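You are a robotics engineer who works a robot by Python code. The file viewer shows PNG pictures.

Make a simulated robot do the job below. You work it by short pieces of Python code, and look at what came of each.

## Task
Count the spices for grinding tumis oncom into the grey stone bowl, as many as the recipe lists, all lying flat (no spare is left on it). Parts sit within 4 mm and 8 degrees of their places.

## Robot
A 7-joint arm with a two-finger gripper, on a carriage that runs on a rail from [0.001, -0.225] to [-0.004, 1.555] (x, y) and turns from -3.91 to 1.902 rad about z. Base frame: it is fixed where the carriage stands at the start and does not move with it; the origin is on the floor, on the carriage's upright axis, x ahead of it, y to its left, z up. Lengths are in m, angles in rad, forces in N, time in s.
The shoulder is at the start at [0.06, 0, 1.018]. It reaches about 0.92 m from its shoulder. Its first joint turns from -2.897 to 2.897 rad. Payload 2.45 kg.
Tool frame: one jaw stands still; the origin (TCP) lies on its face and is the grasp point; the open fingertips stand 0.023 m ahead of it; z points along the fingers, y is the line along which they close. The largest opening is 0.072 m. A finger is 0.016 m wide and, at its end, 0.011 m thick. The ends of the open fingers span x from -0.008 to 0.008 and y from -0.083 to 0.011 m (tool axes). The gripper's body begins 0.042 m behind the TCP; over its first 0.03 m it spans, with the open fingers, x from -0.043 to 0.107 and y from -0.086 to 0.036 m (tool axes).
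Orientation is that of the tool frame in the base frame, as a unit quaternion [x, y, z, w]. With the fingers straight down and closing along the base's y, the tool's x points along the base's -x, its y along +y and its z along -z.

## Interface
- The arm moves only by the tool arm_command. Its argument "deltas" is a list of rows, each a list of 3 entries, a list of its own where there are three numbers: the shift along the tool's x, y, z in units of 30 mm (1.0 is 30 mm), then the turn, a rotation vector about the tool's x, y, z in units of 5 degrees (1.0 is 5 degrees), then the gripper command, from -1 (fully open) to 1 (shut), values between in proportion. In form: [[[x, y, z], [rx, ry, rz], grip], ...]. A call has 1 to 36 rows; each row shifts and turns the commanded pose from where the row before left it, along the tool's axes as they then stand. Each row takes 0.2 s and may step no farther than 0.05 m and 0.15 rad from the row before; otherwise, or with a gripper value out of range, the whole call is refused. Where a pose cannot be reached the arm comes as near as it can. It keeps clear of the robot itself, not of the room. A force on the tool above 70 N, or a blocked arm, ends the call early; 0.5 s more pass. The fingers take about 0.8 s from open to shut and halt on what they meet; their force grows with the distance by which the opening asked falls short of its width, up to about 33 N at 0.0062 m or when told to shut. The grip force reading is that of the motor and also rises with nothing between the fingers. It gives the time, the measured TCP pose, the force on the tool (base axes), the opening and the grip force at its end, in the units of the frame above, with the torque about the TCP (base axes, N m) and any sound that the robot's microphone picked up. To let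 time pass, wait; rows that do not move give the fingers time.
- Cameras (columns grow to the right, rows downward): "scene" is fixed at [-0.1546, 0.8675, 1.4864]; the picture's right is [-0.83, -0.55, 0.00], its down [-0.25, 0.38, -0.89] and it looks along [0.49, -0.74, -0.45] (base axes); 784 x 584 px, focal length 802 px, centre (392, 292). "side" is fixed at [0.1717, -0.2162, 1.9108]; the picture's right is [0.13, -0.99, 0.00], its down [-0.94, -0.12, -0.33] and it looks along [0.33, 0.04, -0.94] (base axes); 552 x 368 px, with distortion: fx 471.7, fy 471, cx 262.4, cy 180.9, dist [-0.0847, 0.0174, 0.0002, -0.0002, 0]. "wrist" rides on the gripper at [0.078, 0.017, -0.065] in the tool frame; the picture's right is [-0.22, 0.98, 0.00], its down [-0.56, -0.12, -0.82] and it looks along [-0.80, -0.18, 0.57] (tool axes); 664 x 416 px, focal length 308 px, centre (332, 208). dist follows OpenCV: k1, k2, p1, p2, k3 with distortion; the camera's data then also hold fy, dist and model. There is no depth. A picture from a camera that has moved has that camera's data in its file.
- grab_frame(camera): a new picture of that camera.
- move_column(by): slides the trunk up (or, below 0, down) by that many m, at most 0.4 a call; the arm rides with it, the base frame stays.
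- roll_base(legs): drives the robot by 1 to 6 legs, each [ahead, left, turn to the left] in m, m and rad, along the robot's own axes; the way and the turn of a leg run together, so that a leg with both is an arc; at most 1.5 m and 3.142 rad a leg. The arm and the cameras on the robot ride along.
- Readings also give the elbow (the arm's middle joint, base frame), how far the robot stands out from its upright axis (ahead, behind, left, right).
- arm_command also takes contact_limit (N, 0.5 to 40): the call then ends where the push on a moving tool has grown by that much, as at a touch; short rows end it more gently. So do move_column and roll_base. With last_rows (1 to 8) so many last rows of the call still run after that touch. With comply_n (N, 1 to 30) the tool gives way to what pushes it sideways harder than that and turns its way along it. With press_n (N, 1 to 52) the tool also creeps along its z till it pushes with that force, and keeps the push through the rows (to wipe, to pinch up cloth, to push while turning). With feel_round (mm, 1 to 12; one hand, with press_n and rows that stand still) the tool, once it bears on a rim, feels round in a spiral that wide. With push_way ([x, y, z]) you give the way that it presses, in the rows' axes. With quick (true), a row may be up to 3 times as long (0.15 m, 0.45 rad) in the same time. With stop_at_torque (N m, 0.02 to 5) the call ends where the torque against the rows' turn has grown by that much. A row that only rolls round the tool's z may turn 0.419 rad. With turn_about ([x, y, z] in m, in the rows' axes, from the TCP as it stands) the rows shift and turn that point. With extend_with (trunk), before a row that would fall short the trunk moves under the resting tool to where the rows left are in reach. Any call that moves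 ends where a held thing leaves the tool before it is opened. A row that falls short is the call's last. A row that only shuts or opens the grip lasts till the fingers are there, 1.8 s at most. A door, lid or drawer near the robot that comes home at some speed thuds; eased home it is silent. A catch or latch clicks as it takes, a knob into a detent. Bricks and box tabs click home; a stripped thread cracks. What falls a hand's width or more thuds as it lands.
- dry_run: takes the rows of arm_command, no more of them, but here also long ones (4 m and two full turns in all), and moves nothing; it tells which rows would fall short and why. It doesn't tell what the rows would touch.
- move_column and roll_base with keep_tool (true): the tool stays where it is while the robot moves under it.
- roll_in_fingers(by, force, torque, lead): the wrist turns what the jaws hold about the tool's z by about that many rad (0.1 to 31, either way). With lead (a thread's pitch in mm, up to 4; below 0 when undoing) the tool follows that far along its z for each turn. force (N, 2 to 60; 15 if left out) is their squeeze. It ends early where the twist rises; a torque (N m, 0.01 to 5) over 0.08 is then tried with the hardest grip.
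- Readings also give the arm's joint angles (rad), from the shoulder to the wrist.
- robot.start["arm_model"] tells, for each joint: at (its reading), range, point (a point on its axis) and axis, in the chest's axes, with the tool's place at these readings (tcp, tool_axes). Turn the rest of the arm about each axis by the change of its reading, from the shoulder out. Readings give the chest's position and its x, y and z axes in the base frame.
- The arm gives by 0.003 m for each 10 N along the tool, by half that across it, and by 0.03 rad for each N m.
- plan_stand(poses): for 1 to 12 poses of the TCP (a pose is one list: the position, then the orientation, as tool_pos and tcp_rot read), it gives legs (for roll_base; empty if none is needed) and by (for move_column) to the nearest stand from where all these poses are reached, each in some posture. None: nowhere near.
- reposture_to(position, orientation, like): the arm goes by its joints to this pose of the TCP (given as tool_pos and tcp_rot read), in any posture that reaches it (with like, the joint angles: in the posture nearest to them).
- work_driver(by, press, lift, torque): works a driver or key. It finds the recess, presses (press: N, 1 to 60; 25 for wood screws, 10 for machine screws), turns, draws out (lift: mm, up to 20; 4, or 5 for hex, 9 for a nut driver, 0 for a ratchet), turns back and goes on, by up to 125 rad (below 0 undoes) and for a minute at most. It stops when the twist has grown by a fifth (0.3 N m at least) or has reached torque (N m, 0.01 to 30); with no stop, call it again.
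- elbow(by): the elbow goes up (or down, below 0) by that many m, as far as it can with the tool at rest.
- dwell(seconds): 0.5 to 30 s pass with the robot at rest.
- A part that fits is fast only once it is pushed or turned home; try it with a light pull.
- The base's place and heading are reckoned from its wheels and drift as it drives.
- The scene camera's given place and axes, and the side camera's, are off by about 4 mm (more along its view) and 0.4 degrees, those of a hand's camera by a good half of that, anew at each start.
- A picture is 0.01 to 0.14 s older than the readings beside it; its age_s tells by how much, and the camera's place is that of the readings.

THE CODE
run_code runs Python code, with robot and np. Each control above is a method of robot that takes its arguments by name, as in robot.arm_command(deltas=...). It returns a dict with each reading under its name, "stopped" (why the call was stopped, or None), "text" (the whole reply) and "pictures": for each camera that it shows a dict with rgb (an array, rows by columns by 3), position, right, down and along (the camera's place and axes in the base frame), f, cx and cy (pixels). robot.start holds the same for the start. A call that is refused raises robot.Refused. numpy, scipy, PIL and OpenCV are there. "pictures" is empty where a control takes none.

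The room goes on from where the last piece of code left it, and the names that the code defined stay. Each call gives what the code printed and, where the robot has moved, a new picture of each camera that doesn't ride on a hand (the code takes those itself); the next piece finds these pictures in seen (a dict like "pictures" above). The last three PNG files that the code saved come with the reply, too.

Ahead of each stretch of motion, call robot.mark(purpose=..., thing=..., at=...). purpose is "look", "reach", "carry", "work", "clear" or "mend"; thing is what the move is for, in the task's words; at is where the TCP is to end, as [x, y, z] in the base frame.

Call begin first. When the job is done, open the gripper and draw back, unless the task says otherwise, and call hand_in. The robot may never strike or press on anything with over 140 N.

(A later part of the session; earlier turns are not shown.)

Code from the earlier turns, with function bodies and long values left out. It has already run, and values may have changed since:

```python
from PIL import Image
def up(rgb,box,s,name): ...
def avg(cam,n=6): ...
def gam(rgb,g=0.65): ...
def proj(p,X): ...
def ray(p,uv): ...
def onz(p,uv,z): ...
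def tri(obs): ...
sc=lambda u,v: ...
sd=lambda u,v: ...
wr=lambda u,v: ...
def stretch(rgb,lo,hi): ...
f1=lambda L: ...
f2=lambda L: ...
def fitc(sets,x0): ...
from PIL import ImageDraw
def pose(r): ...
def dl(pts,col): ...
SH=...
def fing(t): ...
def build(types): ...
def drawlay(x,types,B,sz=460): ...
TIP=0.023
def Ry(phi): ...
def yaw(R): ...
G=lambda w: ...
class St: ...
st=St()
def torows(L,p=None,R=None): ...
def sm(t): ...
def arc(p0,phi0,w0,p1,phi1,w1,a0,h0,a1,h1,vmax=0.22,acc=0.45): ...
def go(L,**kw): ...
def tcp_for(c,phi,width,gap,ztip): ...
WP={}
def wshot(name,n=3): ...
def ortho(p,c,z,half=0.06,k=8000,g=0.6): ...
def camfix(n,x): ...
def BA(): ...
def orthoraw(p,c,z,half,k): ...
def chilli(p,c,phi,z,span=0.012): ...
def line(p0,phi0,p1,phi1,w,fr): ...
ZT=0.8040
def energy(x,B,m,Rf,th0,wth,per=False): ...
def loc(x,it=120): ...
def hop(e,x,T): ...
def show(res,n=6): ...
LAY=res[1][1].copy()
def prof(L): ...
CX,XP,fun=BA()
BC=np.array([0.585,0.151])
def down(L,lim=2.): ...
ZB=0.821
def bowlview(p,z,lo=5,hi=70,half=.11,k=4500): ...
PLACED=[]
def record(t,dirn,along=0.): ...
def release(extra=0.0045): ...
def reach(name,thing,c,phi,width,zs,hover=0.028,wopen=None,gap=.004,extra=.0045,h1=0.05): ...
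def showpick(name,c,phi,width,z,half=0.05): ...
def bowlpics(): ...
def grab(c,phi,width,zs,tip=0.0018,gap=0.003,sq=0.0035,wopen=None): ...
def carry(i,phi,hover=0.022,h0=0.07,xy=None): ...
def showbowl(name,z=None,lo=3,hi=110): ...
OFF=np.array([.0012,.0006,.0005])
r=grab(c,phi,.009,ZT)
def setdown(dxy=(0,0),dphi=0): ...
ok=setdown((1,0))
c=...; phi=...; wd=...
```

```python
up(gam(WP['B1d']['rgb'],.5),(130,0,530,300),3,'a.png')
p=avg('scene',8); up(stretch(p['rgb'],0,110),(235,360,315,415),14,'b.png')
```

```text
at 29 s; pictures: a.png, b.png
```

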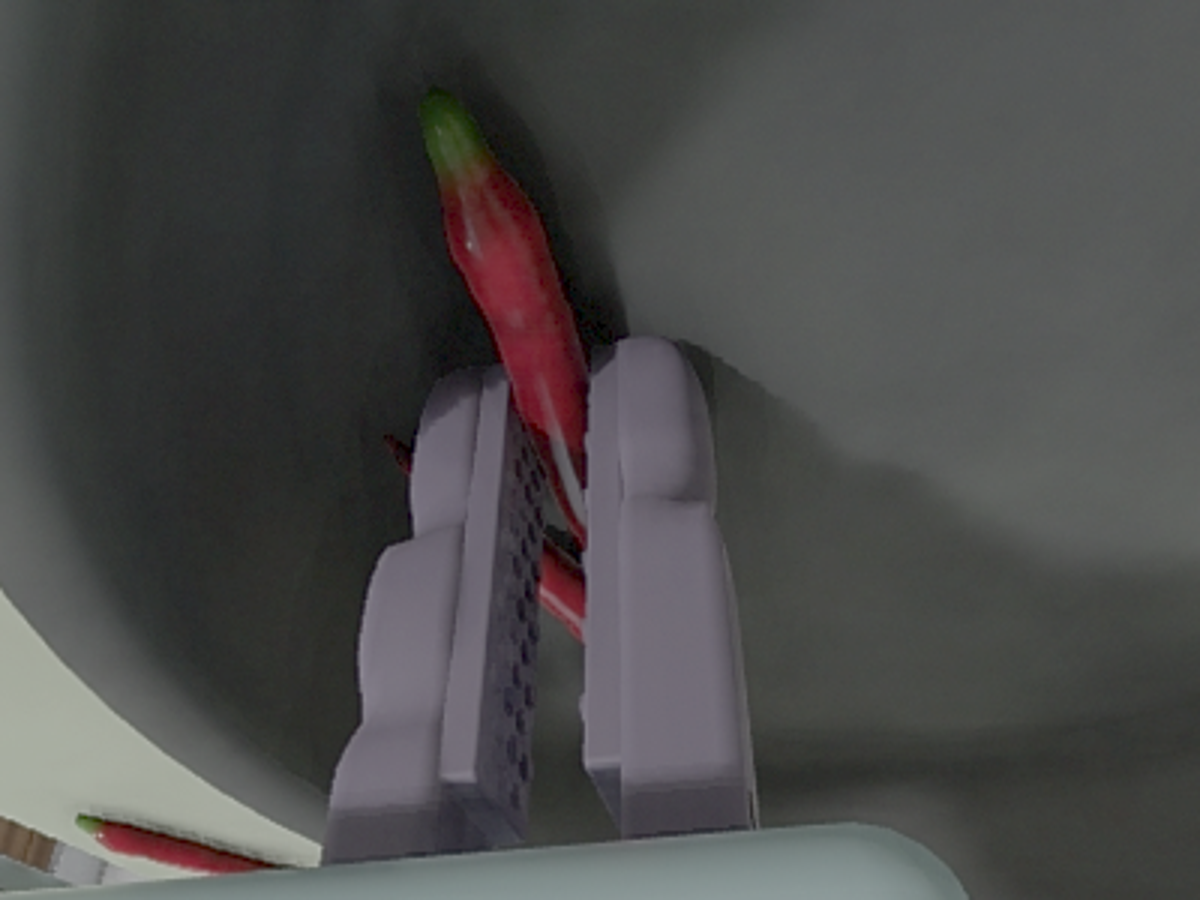

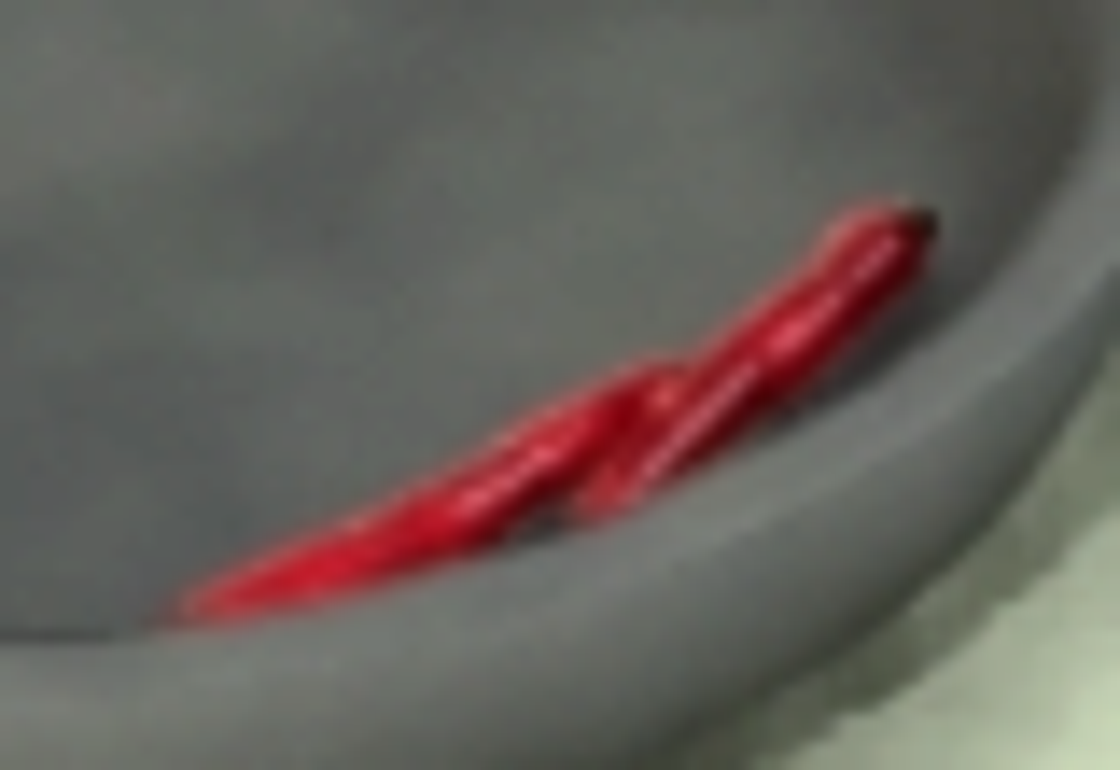

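```python
r=grab(c,phi,.009,ZT,tip=.002,sq=.0032)
if r['grip_force']>8 and r['opening']>.007:
    W=carry(2,87,hover=.035); showbowl('B2'); up(gam(W['rgb'],.5),(130,0,530,300),3,'b.png')
```

```text
n 9 t 31.3 pos [ 0.5359 -0.1592  0.8307] err mm [ 1.3 -0.2  1.9] rot [-0.24  0.09 -0.11] open 0.0081 gf 17.1 F [-0.2, 0.1, 0.2] stop None
TCP above surface 0.0267 along 0.0009
314/819 297/843 261/861 221/873 181/881 140/886 100/889 61/889 33/886 30/880 36/867 36/859
n 12 t 34.2 pos [0.5582 0.1772 0.8821] err mm [ 0.3  2.4 -0.1] rot [-0.08  0.08 -0.08] open 0.0081 gf 16.9 F [-0.3, 0.1, 0.6] stop None
at 34 s; pictures: scene, side, a.png, b.png
```

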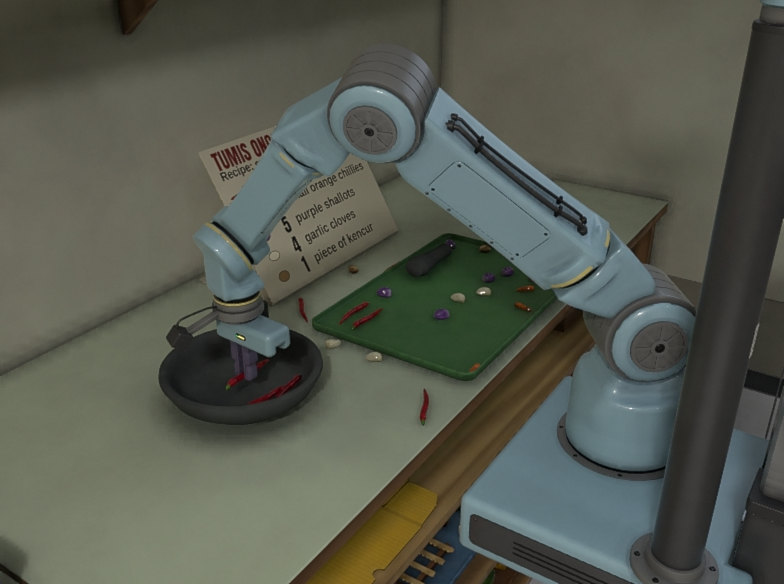

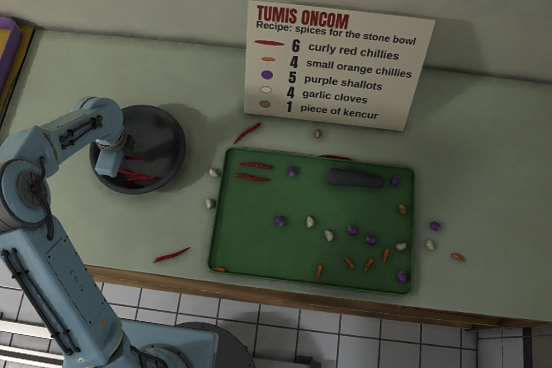

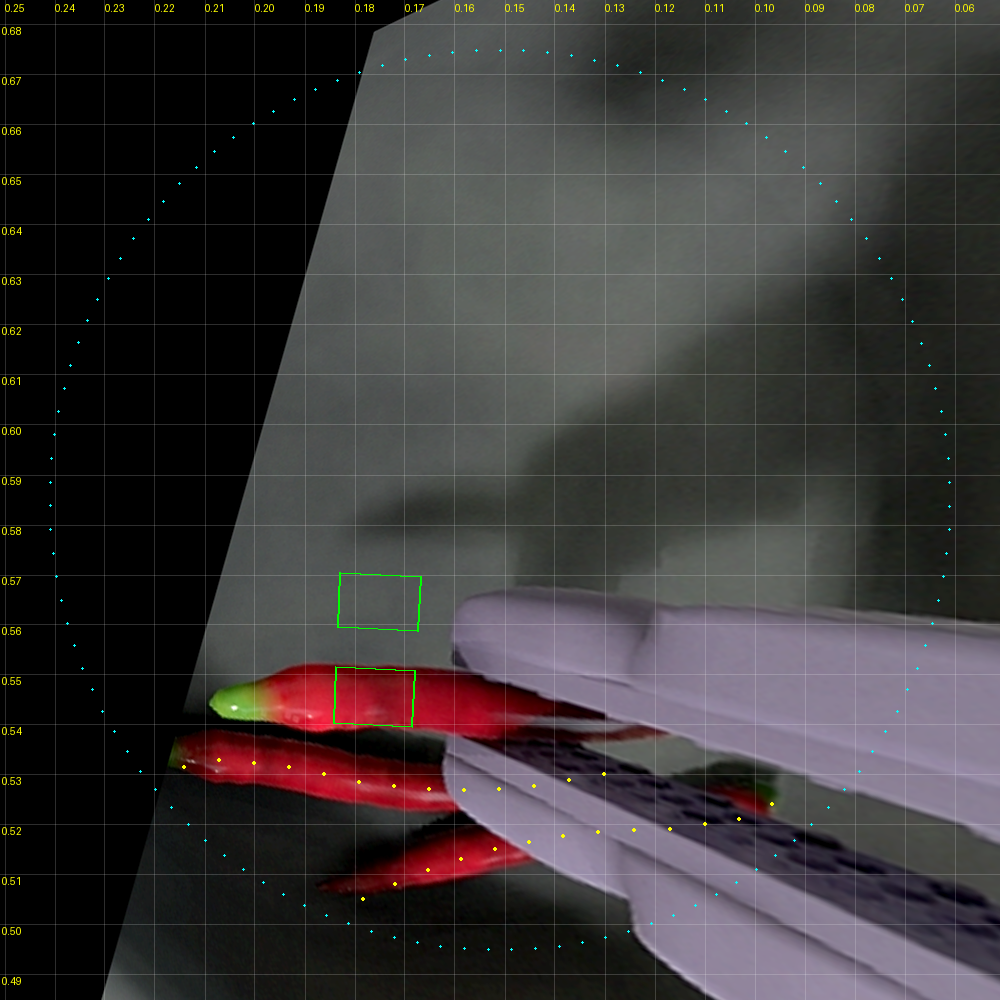

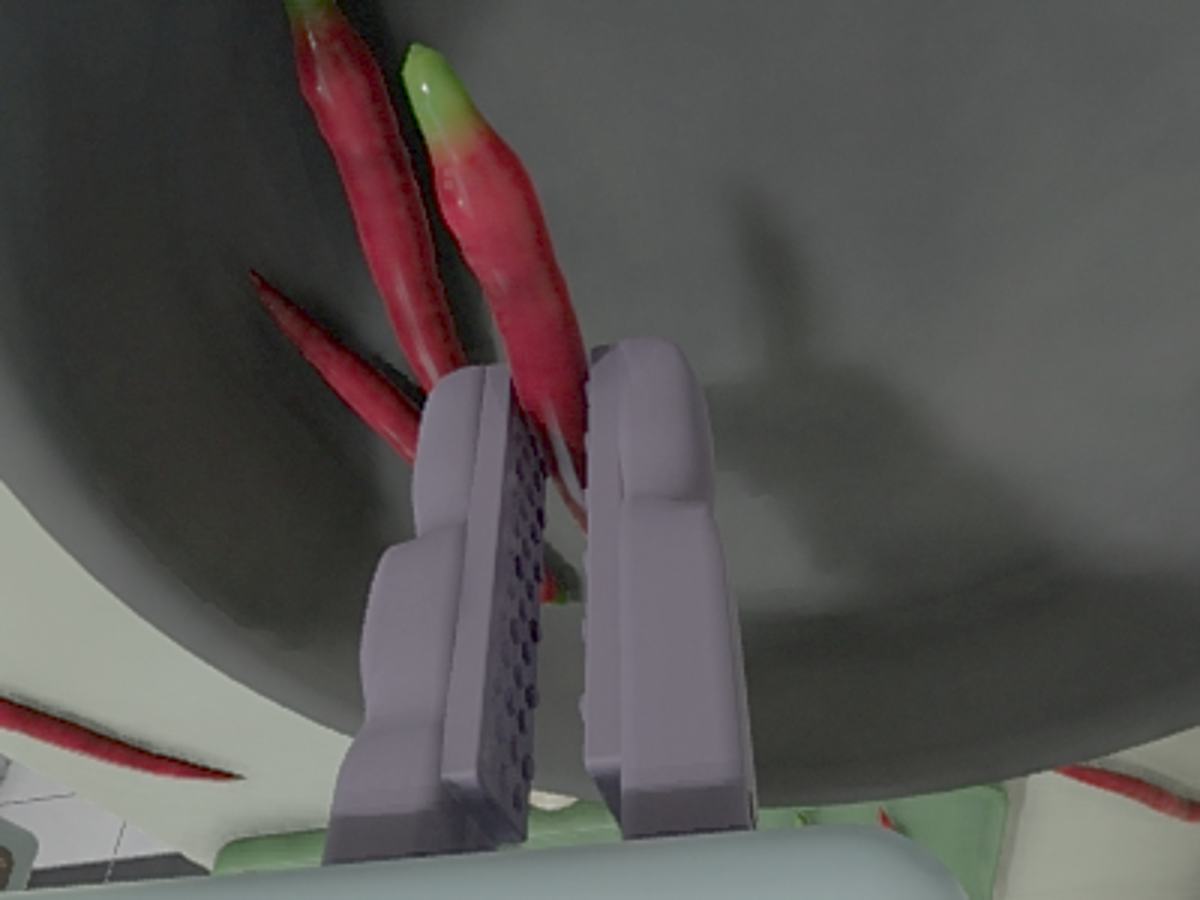

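```python
ok=setdown((-.5,0))
if ok:
    record('R',-1,st.along); wshot('B2d')
    c=np.array([0.5615,-0.1315]); W=reach('R2h','curly red chilli',c,82,.009,ZT)
    c,phi,wd=chilli(camfix('R2h',CX),c,82,0.8085,.009); print(c,phi,wd); showpick('R2h',c,phi,wd,.8085); bowlpics()
```

```text
n 12 t 37.2 pos [0.5596 0.174  0.8467] err mm [1.7 0.1 4.4] rot [-0.08  0.08 -0.08] open 0.0081 gf 17.0 F [0.0, 0.5, 0.2] stop stopped in row 11: the force on the tool changed by as much as was asked; the commanded pose now lies on the row's line, as far along as the tool got
touch height vs expected (mm) -1.0 moment [0.04, -0.01, -0.01]
placed 3 R [-29.7  24.1] 267
33/840 27/868 37/879 76/882 118/882 160/880 203/874 243/866 271/854 284/840 284/831
n 3 t 38.5 pos [0.5612 0.1734 0.8496] err mm [ 1.3 -0.4  0.9] rot [-0.08  0.08 -0.08] open 0.0127 gf 0.1 F [0.1, 0.2, -0.1] stop None
n 11 t 41.1 pos [ 0.5701 -0.1332  0.8553] err mm [1.4 0.1 0.8] rot [0.02 0.32 0.05] open 0.0241 gf 0.0 F [-0.7, 0.2, 1.1] stop None
[ 0.55925367 -0.1311843 ] 82.6244462455244 0.009343848692747037
at 41 s; pictures: scene, side, a.png, b.png
```

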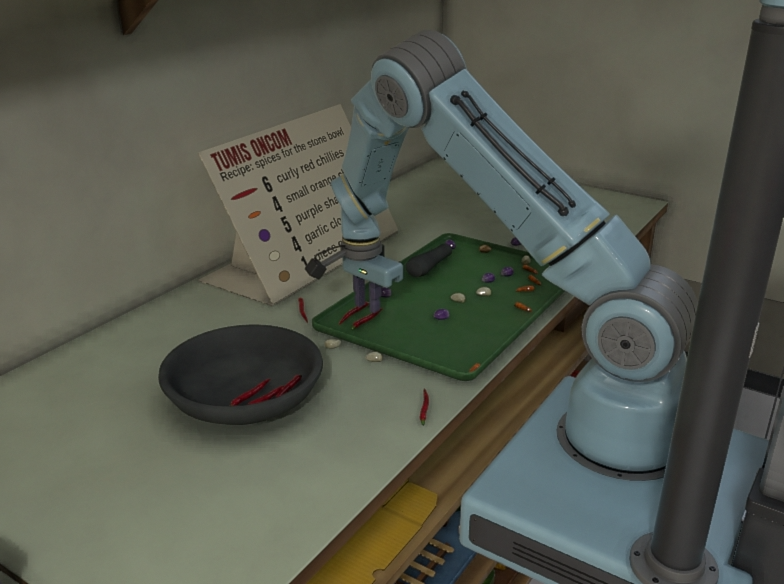

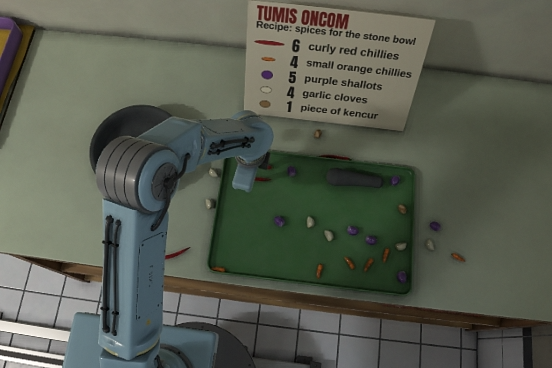

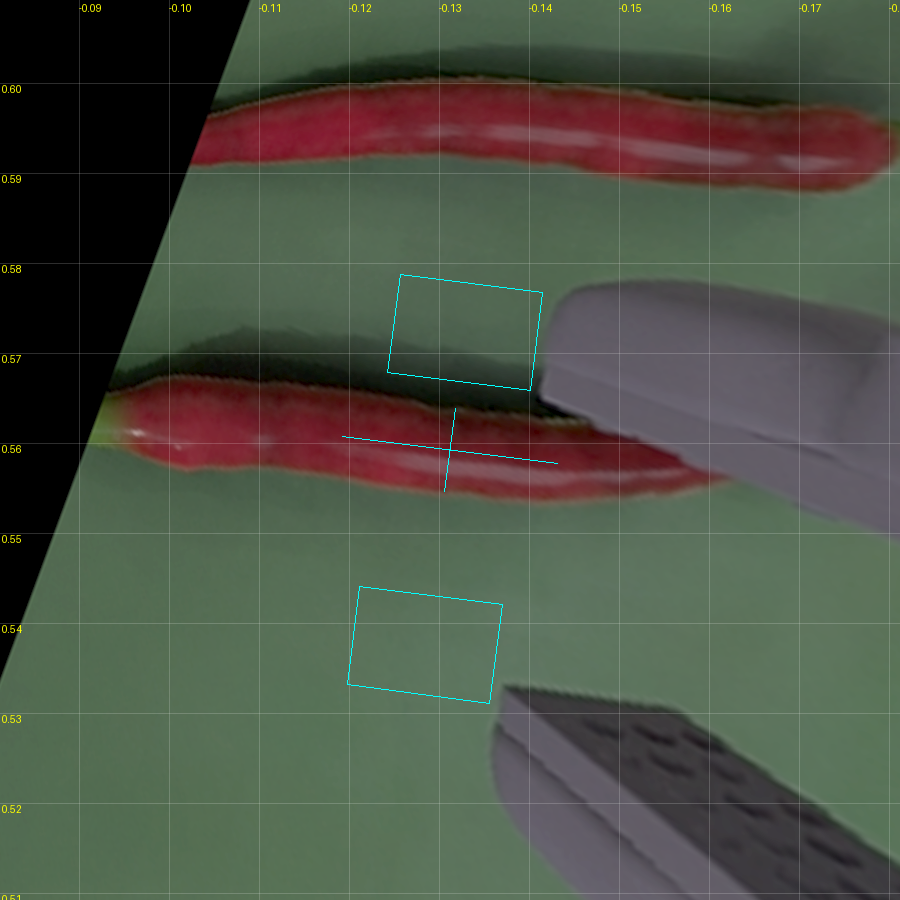

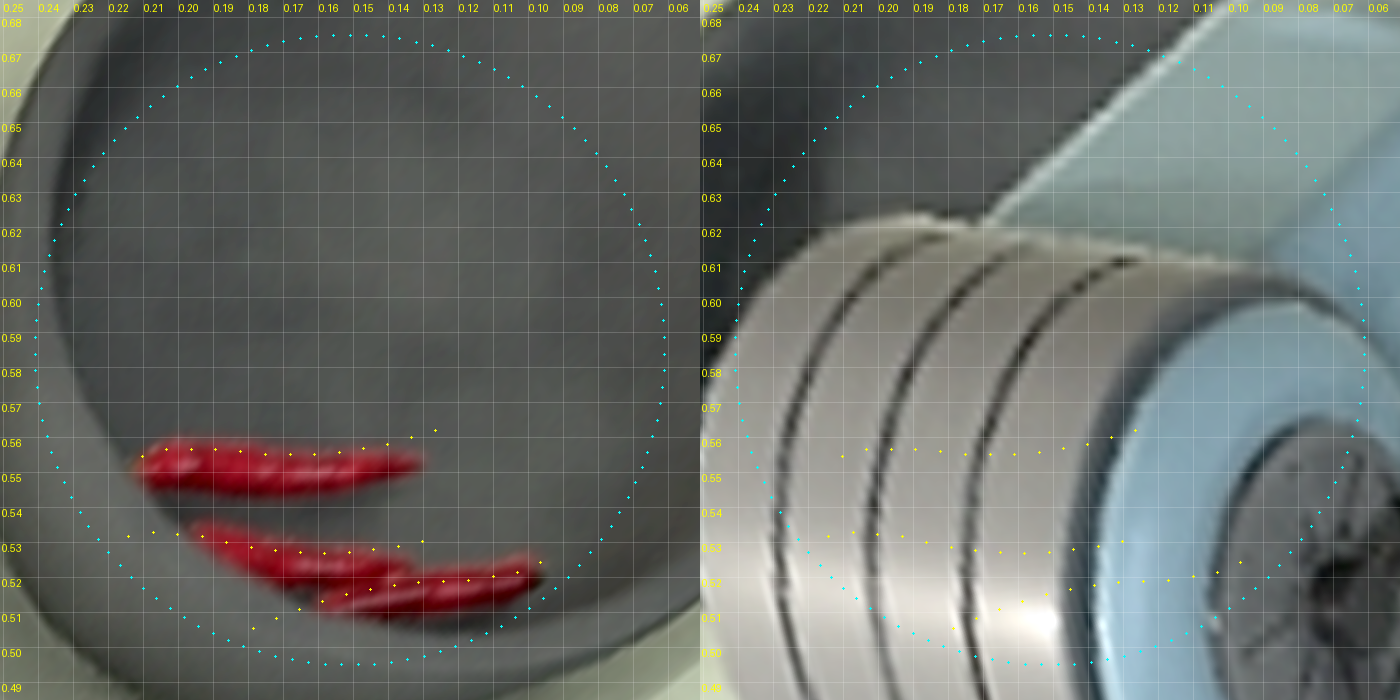

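```python
r=grab(c+[.0007,0],phi,.009,ZT,tip=.0014,sq=.0032)
if r['grip_force']>8 and r['opening']>.007:
    W=carry(3,91,hover=.03); showbowl('B3')
```

```text
n 9 t 43.3 pos [ 0.5658 -0.1316  0.8291] err mm [2.3 0.2 1.1] rot [ 0.  0. -0.] open 0.008 gf 16.5 F [0.3, -1.2, 0.6] stop None
TCP above surface 0.0251 along -0.0003
283/819 266/844 229/863 188/875 146/882 104/887 62/888 23/885 4/877 12/861 12/852
n 11 t 46.0 pos [0.5838 0.1658 0.8745] err mm [ 0.2  2.1 -1.1] rot [-0.    0.16 -0.35] open 0.008 gf 16.8 F [0.5, 0.7, -0.6] stop None
at 46 s; pictures: scene, side, a.png
```

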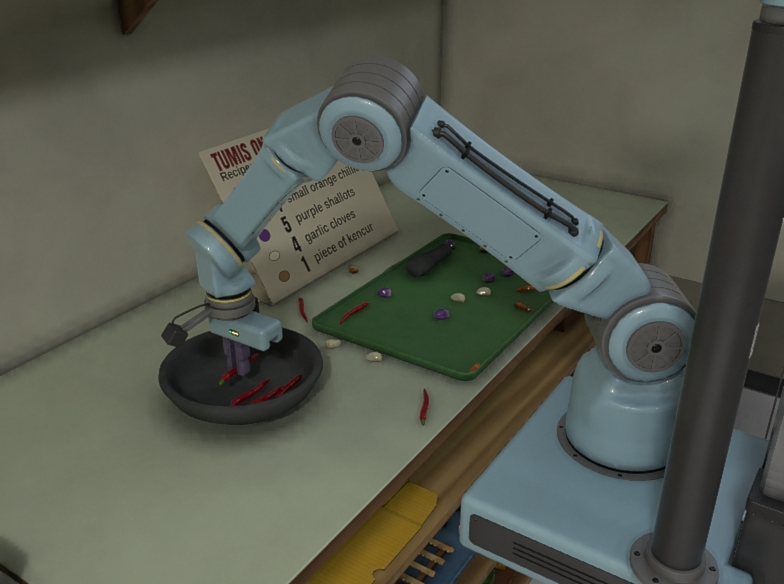

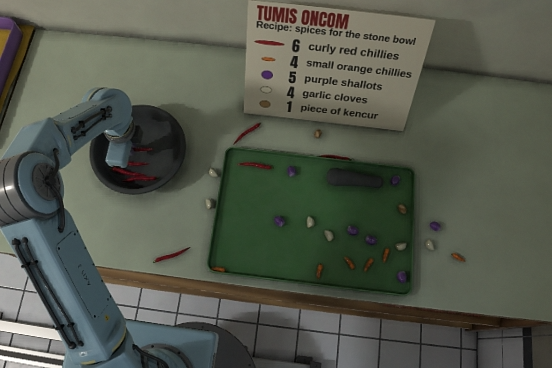

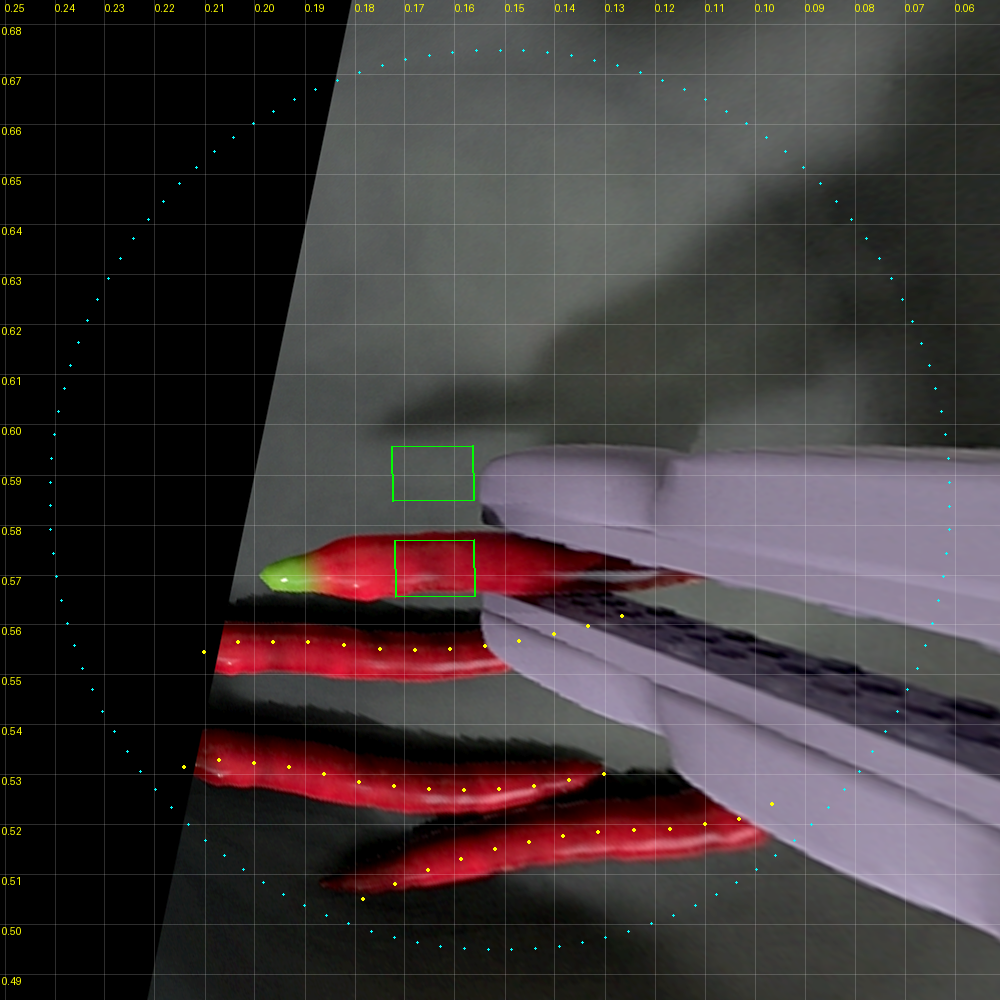

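```python
ok=setdown((0,0))
if ok:
    record('R',-1,st.along); wshot('B3d')
    c=np.array([0.5952,-0.146]); W=reach('R1h','curly red chilli',c,83,.009,ZT)
    c,phi,wd=chilli(camfix('R1h',CX),c,83,0.8085,.009); print(c,phi,wd); showpick('R1h',c,phi,wd,.8085); bowlpics()
```

```text
n 12 t 48.7 pos [0.5849 0.1632 0.8449] err mm [0.7 0.3 4.2] rot [-0.    0.16 -0.35] open 0.008 gf 16.8 F [-1.4, -0.5, 0.5] stop stopped in row 10: the force on the tool changed by as much as was asked; the commanded pose now lies on the row's line, as far along as the tool got
touch height vs expected (mm) -1.2 moment [0.0, 0.02, 0.04]
placed 4 R [-4.4 11.8] 271
12/838 2/866 41/877 84/881 128/881 172/879 216/874 256/865 284/854 298/840 299/831
n 3 t 50.0 pos [0.5859 0.1633 0.8475] err mm [-0.3  0.3  0.6] rot [-0.    0.16 -0.35] open 0.0132 gf 0.1 F [0.8, -1.1, -0.1] stop None
n 11 t 52.6 pos [ 0.6033 -0.1482  0.8544] err mm [ 0.9 -0.6 -0.1] rot [ 0.08 -0.09  0.03] open 0.0239 gf 0.0 F [-0.5, -0.2, -0.5] stop None
[ 0.59619102 -0.14612168] 82.93705296111841 0.009554226386926249
at 53 s; pictures: scene, side, a.png, b.png
```

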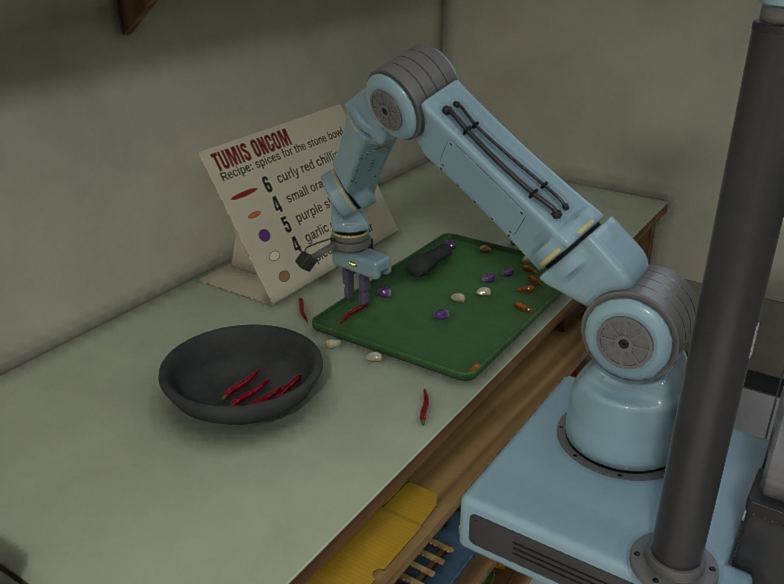

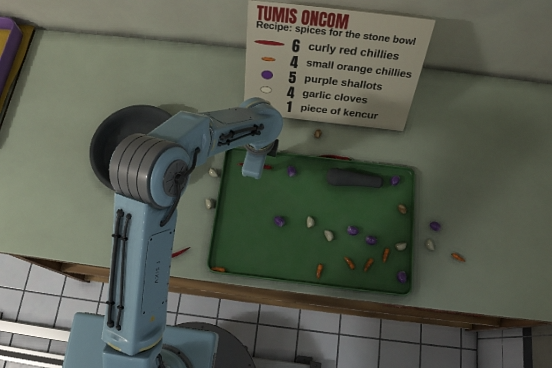

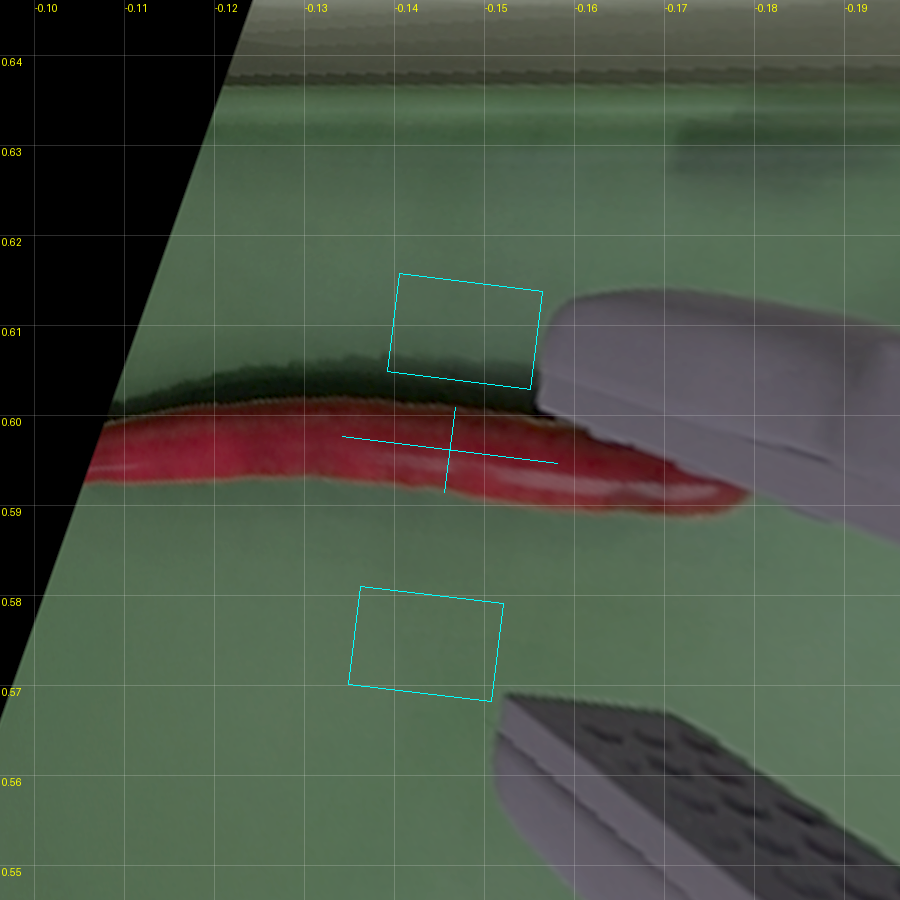

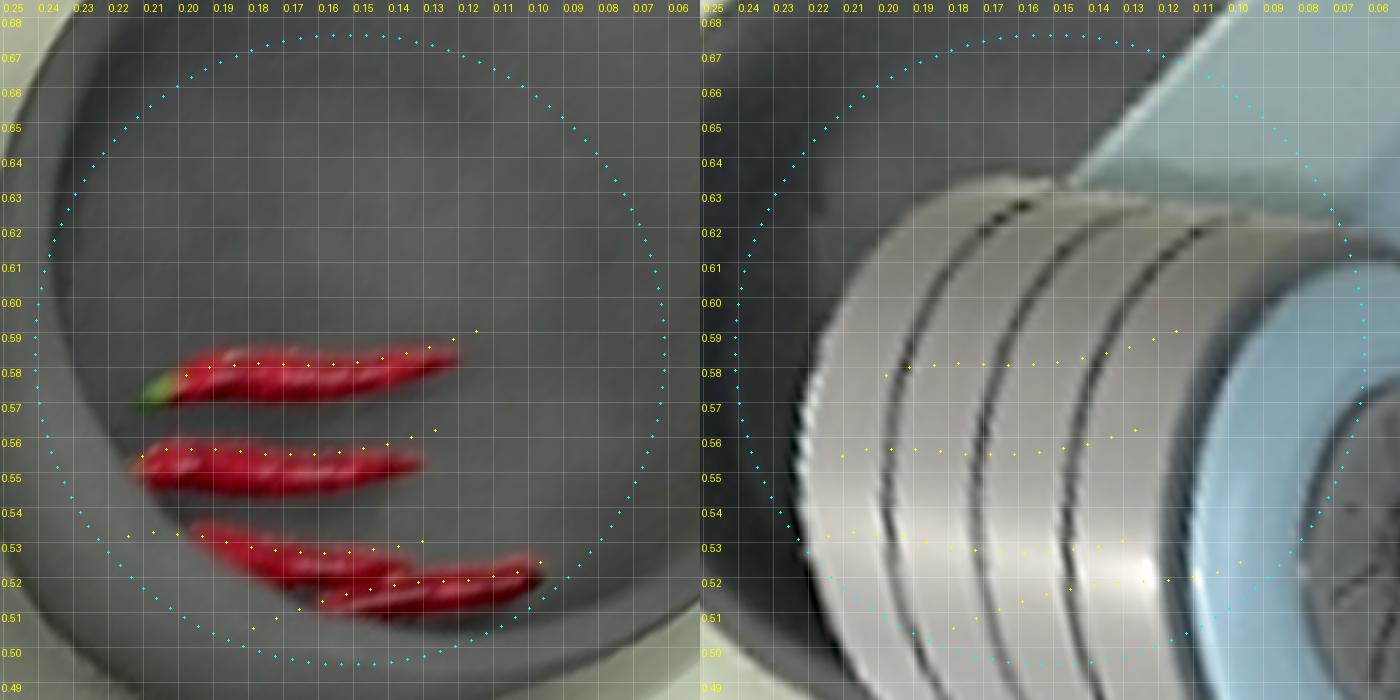

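```python
r=grab(c,phi,.009,ZT,tip=.0014,sq=.0032)
if r['grip_force']>8 and r['opening']>.007:
    W=carry(4,86,hover=.024); showbowl('B4')
```

```text
n 9 t 55.1 pos [ 0.6015 -0.1457  0.8273] err mm [ 1.5  0.7 -1.2] rot [ 0.08 -0.09  0.01] open 0.0075 gf 16.6 F [0.7, -0.9, 0.7] stop None
TCP above surface 0.0233 along -0.0011
297/818 285/842 251/862 213/875 175/882 136/886 99/887 69/882 53/869 51/853 51/844
n 11 t 57.8 pos [0.5479 0.1141 0.8707] err mm [-0.9  0.4  2.9] rot [ 0.17  0.16 -0.13] open 0.0075 gf 16.7 F [-0.5, 0.4, 0.2] stop None
at 58 s; pictures: scene, side, a.png
```

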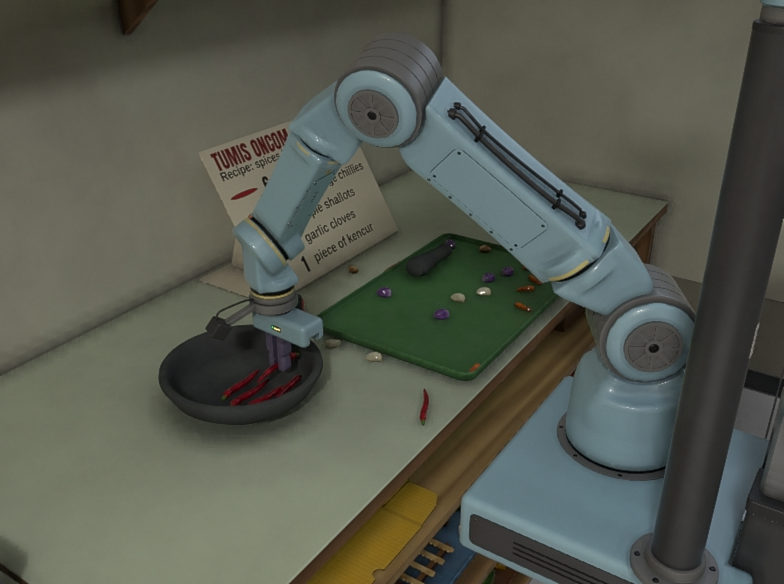

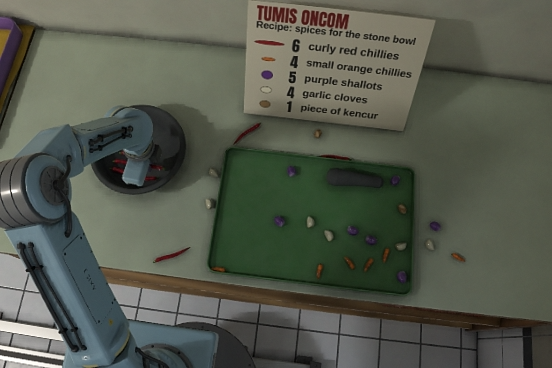

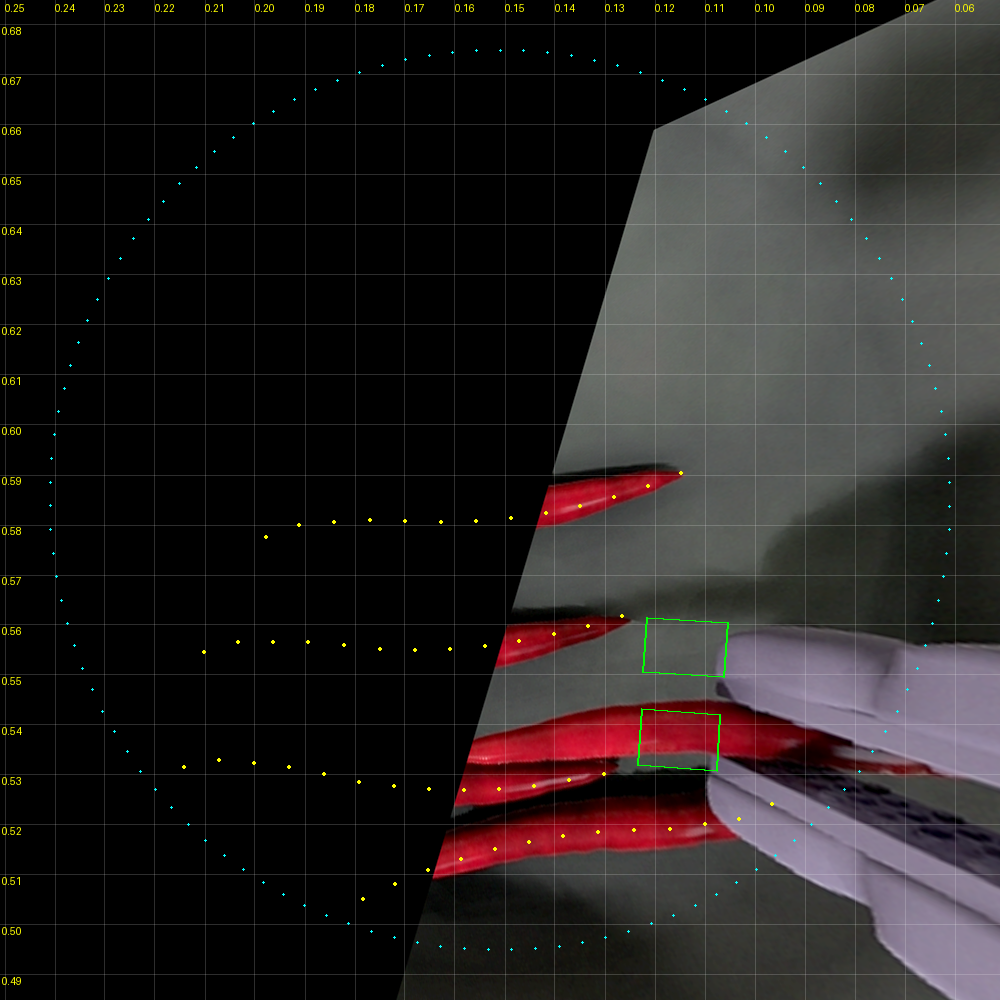

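```python
ZC=0.797
ok=setdown((0,-1))
if ok:
    record('R',1,st.along); wshot('B4d')
    c=np.array([0.6878,-0.1086]); W=reach('R7h','curly red chilli',c,128,.009,ZC,h1=.06)
    c,phi,wd=chilli(camfix('R7h',CX),c,128,ZC+.0045,.009); print(c,phi,wd); showpick('R7h',c,phi,wd,ZC+.0045); bowlpics()
```

```text
n 12 t 60.0 pos [0.5502 0.1141 0.8463] err mm [0.4 1.3 7.4] rot [ 0.09  0.24 -0.13] open 0.0075 gf 17.3 F [0.2, 0.0, 0.1] stop stopped in row 9: the force on the tool changed by as much as was asked; the commanded pose now lies on the row's line, as far along as the tool got
touch height vs expected (mm) 2.0 moment [0.0, 0.01, -0.02]
placed 5 R [-39.  -37.7] 86
50/839 53/867 79/880 113/883 143/882 173/880 205/874 242/864 267/849 276/833 277/824
n 3 t 61.1 pos [0.5516 0.1119 0.8483] err mm [-0.3 -0.7  0. ] rot [ 0.17  0.16 -0.13] open 0.0129 gf 0.0 F [0.6, 0.7, 0.2] stop None
n 11 t 63.7 pos [ 0.6927 -0.1042  0.8472] err mm [-0.6 -0.2 -0.3] rot [ 0.1  -0.05  0.05] open 0.0236 gf 0.0 F [0.6, -0.1, -0.5] stop None
[ 0.68885239 -0.10777778] 128.2440333723342 0.008762317950325702
at 64 s; pictures: scene, side, a.png, b.png
```

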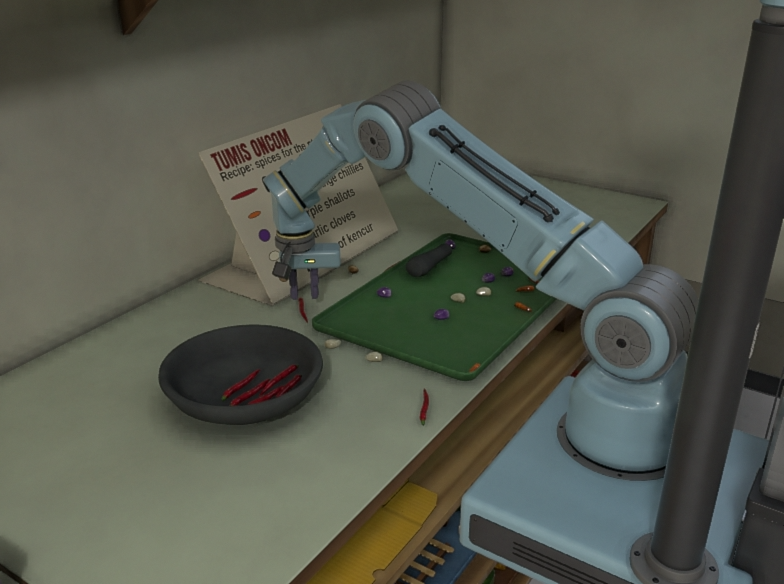

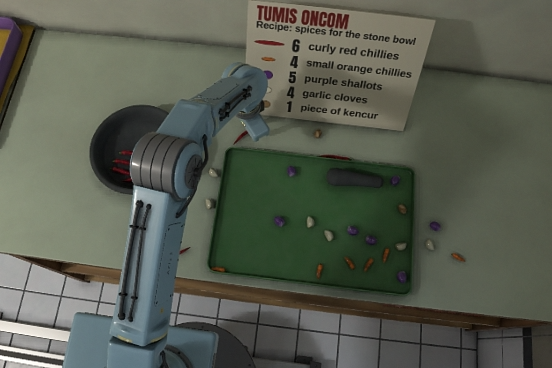

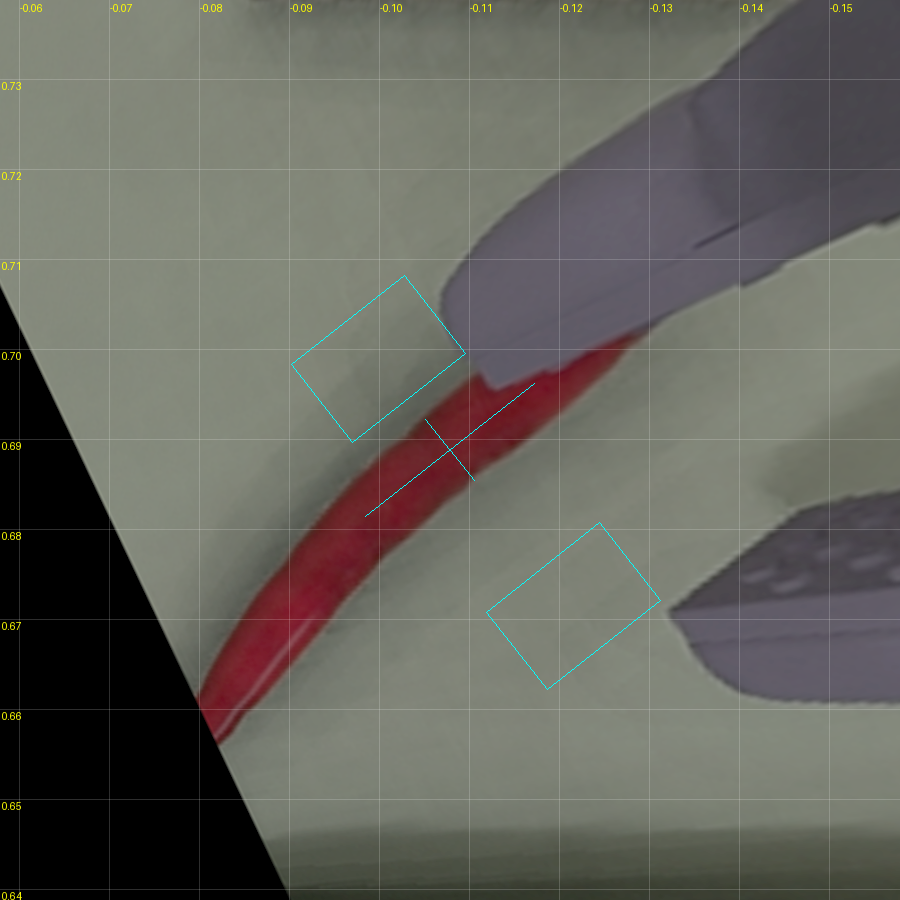

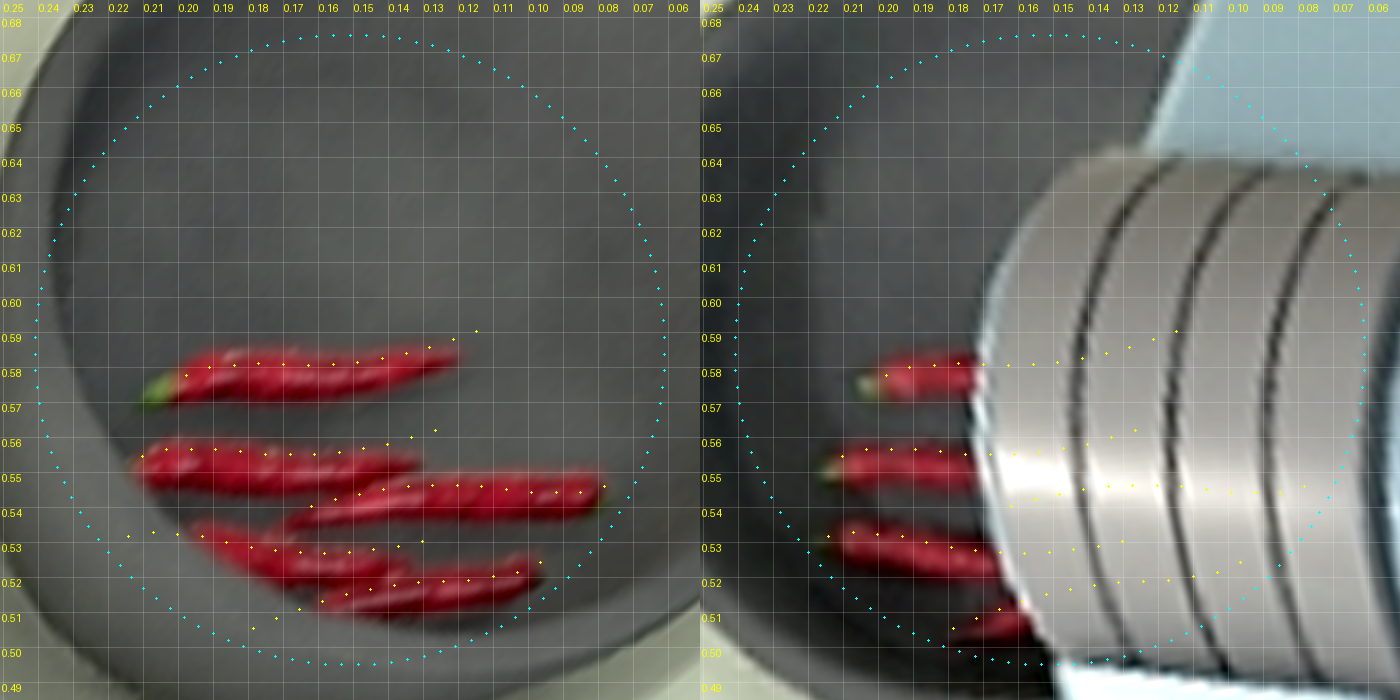

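```python
def grab_touch(c,phi,width,zs,lift=0.0008,gap=0.003,sq=0.0032):
    off=pose(st.r)[0]-st.p; off=(off+[.001,0,0])/2
    t=tcp_for(c,phi,width,gap,zs+.004)-off; ty=Ry(phi)[:,1]; wc=width-sq
    L=line(st.p,st.phi,t,phi,st.w,[.2,.4,.6,.8,1])+[(t-[0,0,0.0012*i],phi,st.w) for i in range(1,8)]
    r=down(L,2.); zs2=r['tool_pos'][2]-TIP-.0005; print('surface',round(zs2,4))
    if not r['stopped'] or zs2>zs+.0045: return None
    t=st.p+[0,0,lift]
    r=go([(t-ty*(gap-.0003)*f,phi,w) for f,w in((.4,width+.005),(.9,width-.0003),(1,wc),(1,wc))])
    st.gz=r['tool_pos'][2]-zs2; st.zs=zs2; st.along=float((np.r_[c[:2],0]-pose(r)[0])[:2]@pose(r)[1][:2,0]); print('TCP above surface',round(st.gz,4),'along',round(st.along,4)); return r
r=grab_touch(c,phi,.009,ZC)
if r and r['grip_force']>8 and r['opening']>.007:
    ZC=st.zs; W=carry(5,83,hover=.024,h0=.085,xy=(-13,-45.5)); showbowl('B5')
```

```text
n 12 t 65.7 pos [ 0.6938 -0.1029  0.8225] err mm [-0.7  0.1  6.7] rot [ 0.1  -0.05  0.16] open 0.0236 gf 0.6 F [-0.2, 0.1, 0.6] stop stopped in row 7: the force on the tool changed by as much as was asked; the commanded pose now lies on the row's line, as far along as the tool got
surface 0.799
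n 4 t 66.9 pos [ 0.6928 -0.1047  0.8253] err mm [ 0.4 -0.   2. ] rot [ 0.1  -0.05  0.06] open 0.0079 gf 15.1 F [0.0, 0.1, 1.7] stop None
TCP above surface 0.0263 along 0.0
277/814 264/843 230/867 199/879 171/886 143/890 110/891 73/888 50/875 47/857 47/847
n 11 t 69.5 pos [0.5725 0.1049 0.8704] err mm [-2.6  0.6 -0.4] rot [-0.07  0.25  0.19] open 0.0079 gf 15.4 F [-0.8, -1.5, 0.5] stop None
at 70 s; pictures: scene, side, a.png
```

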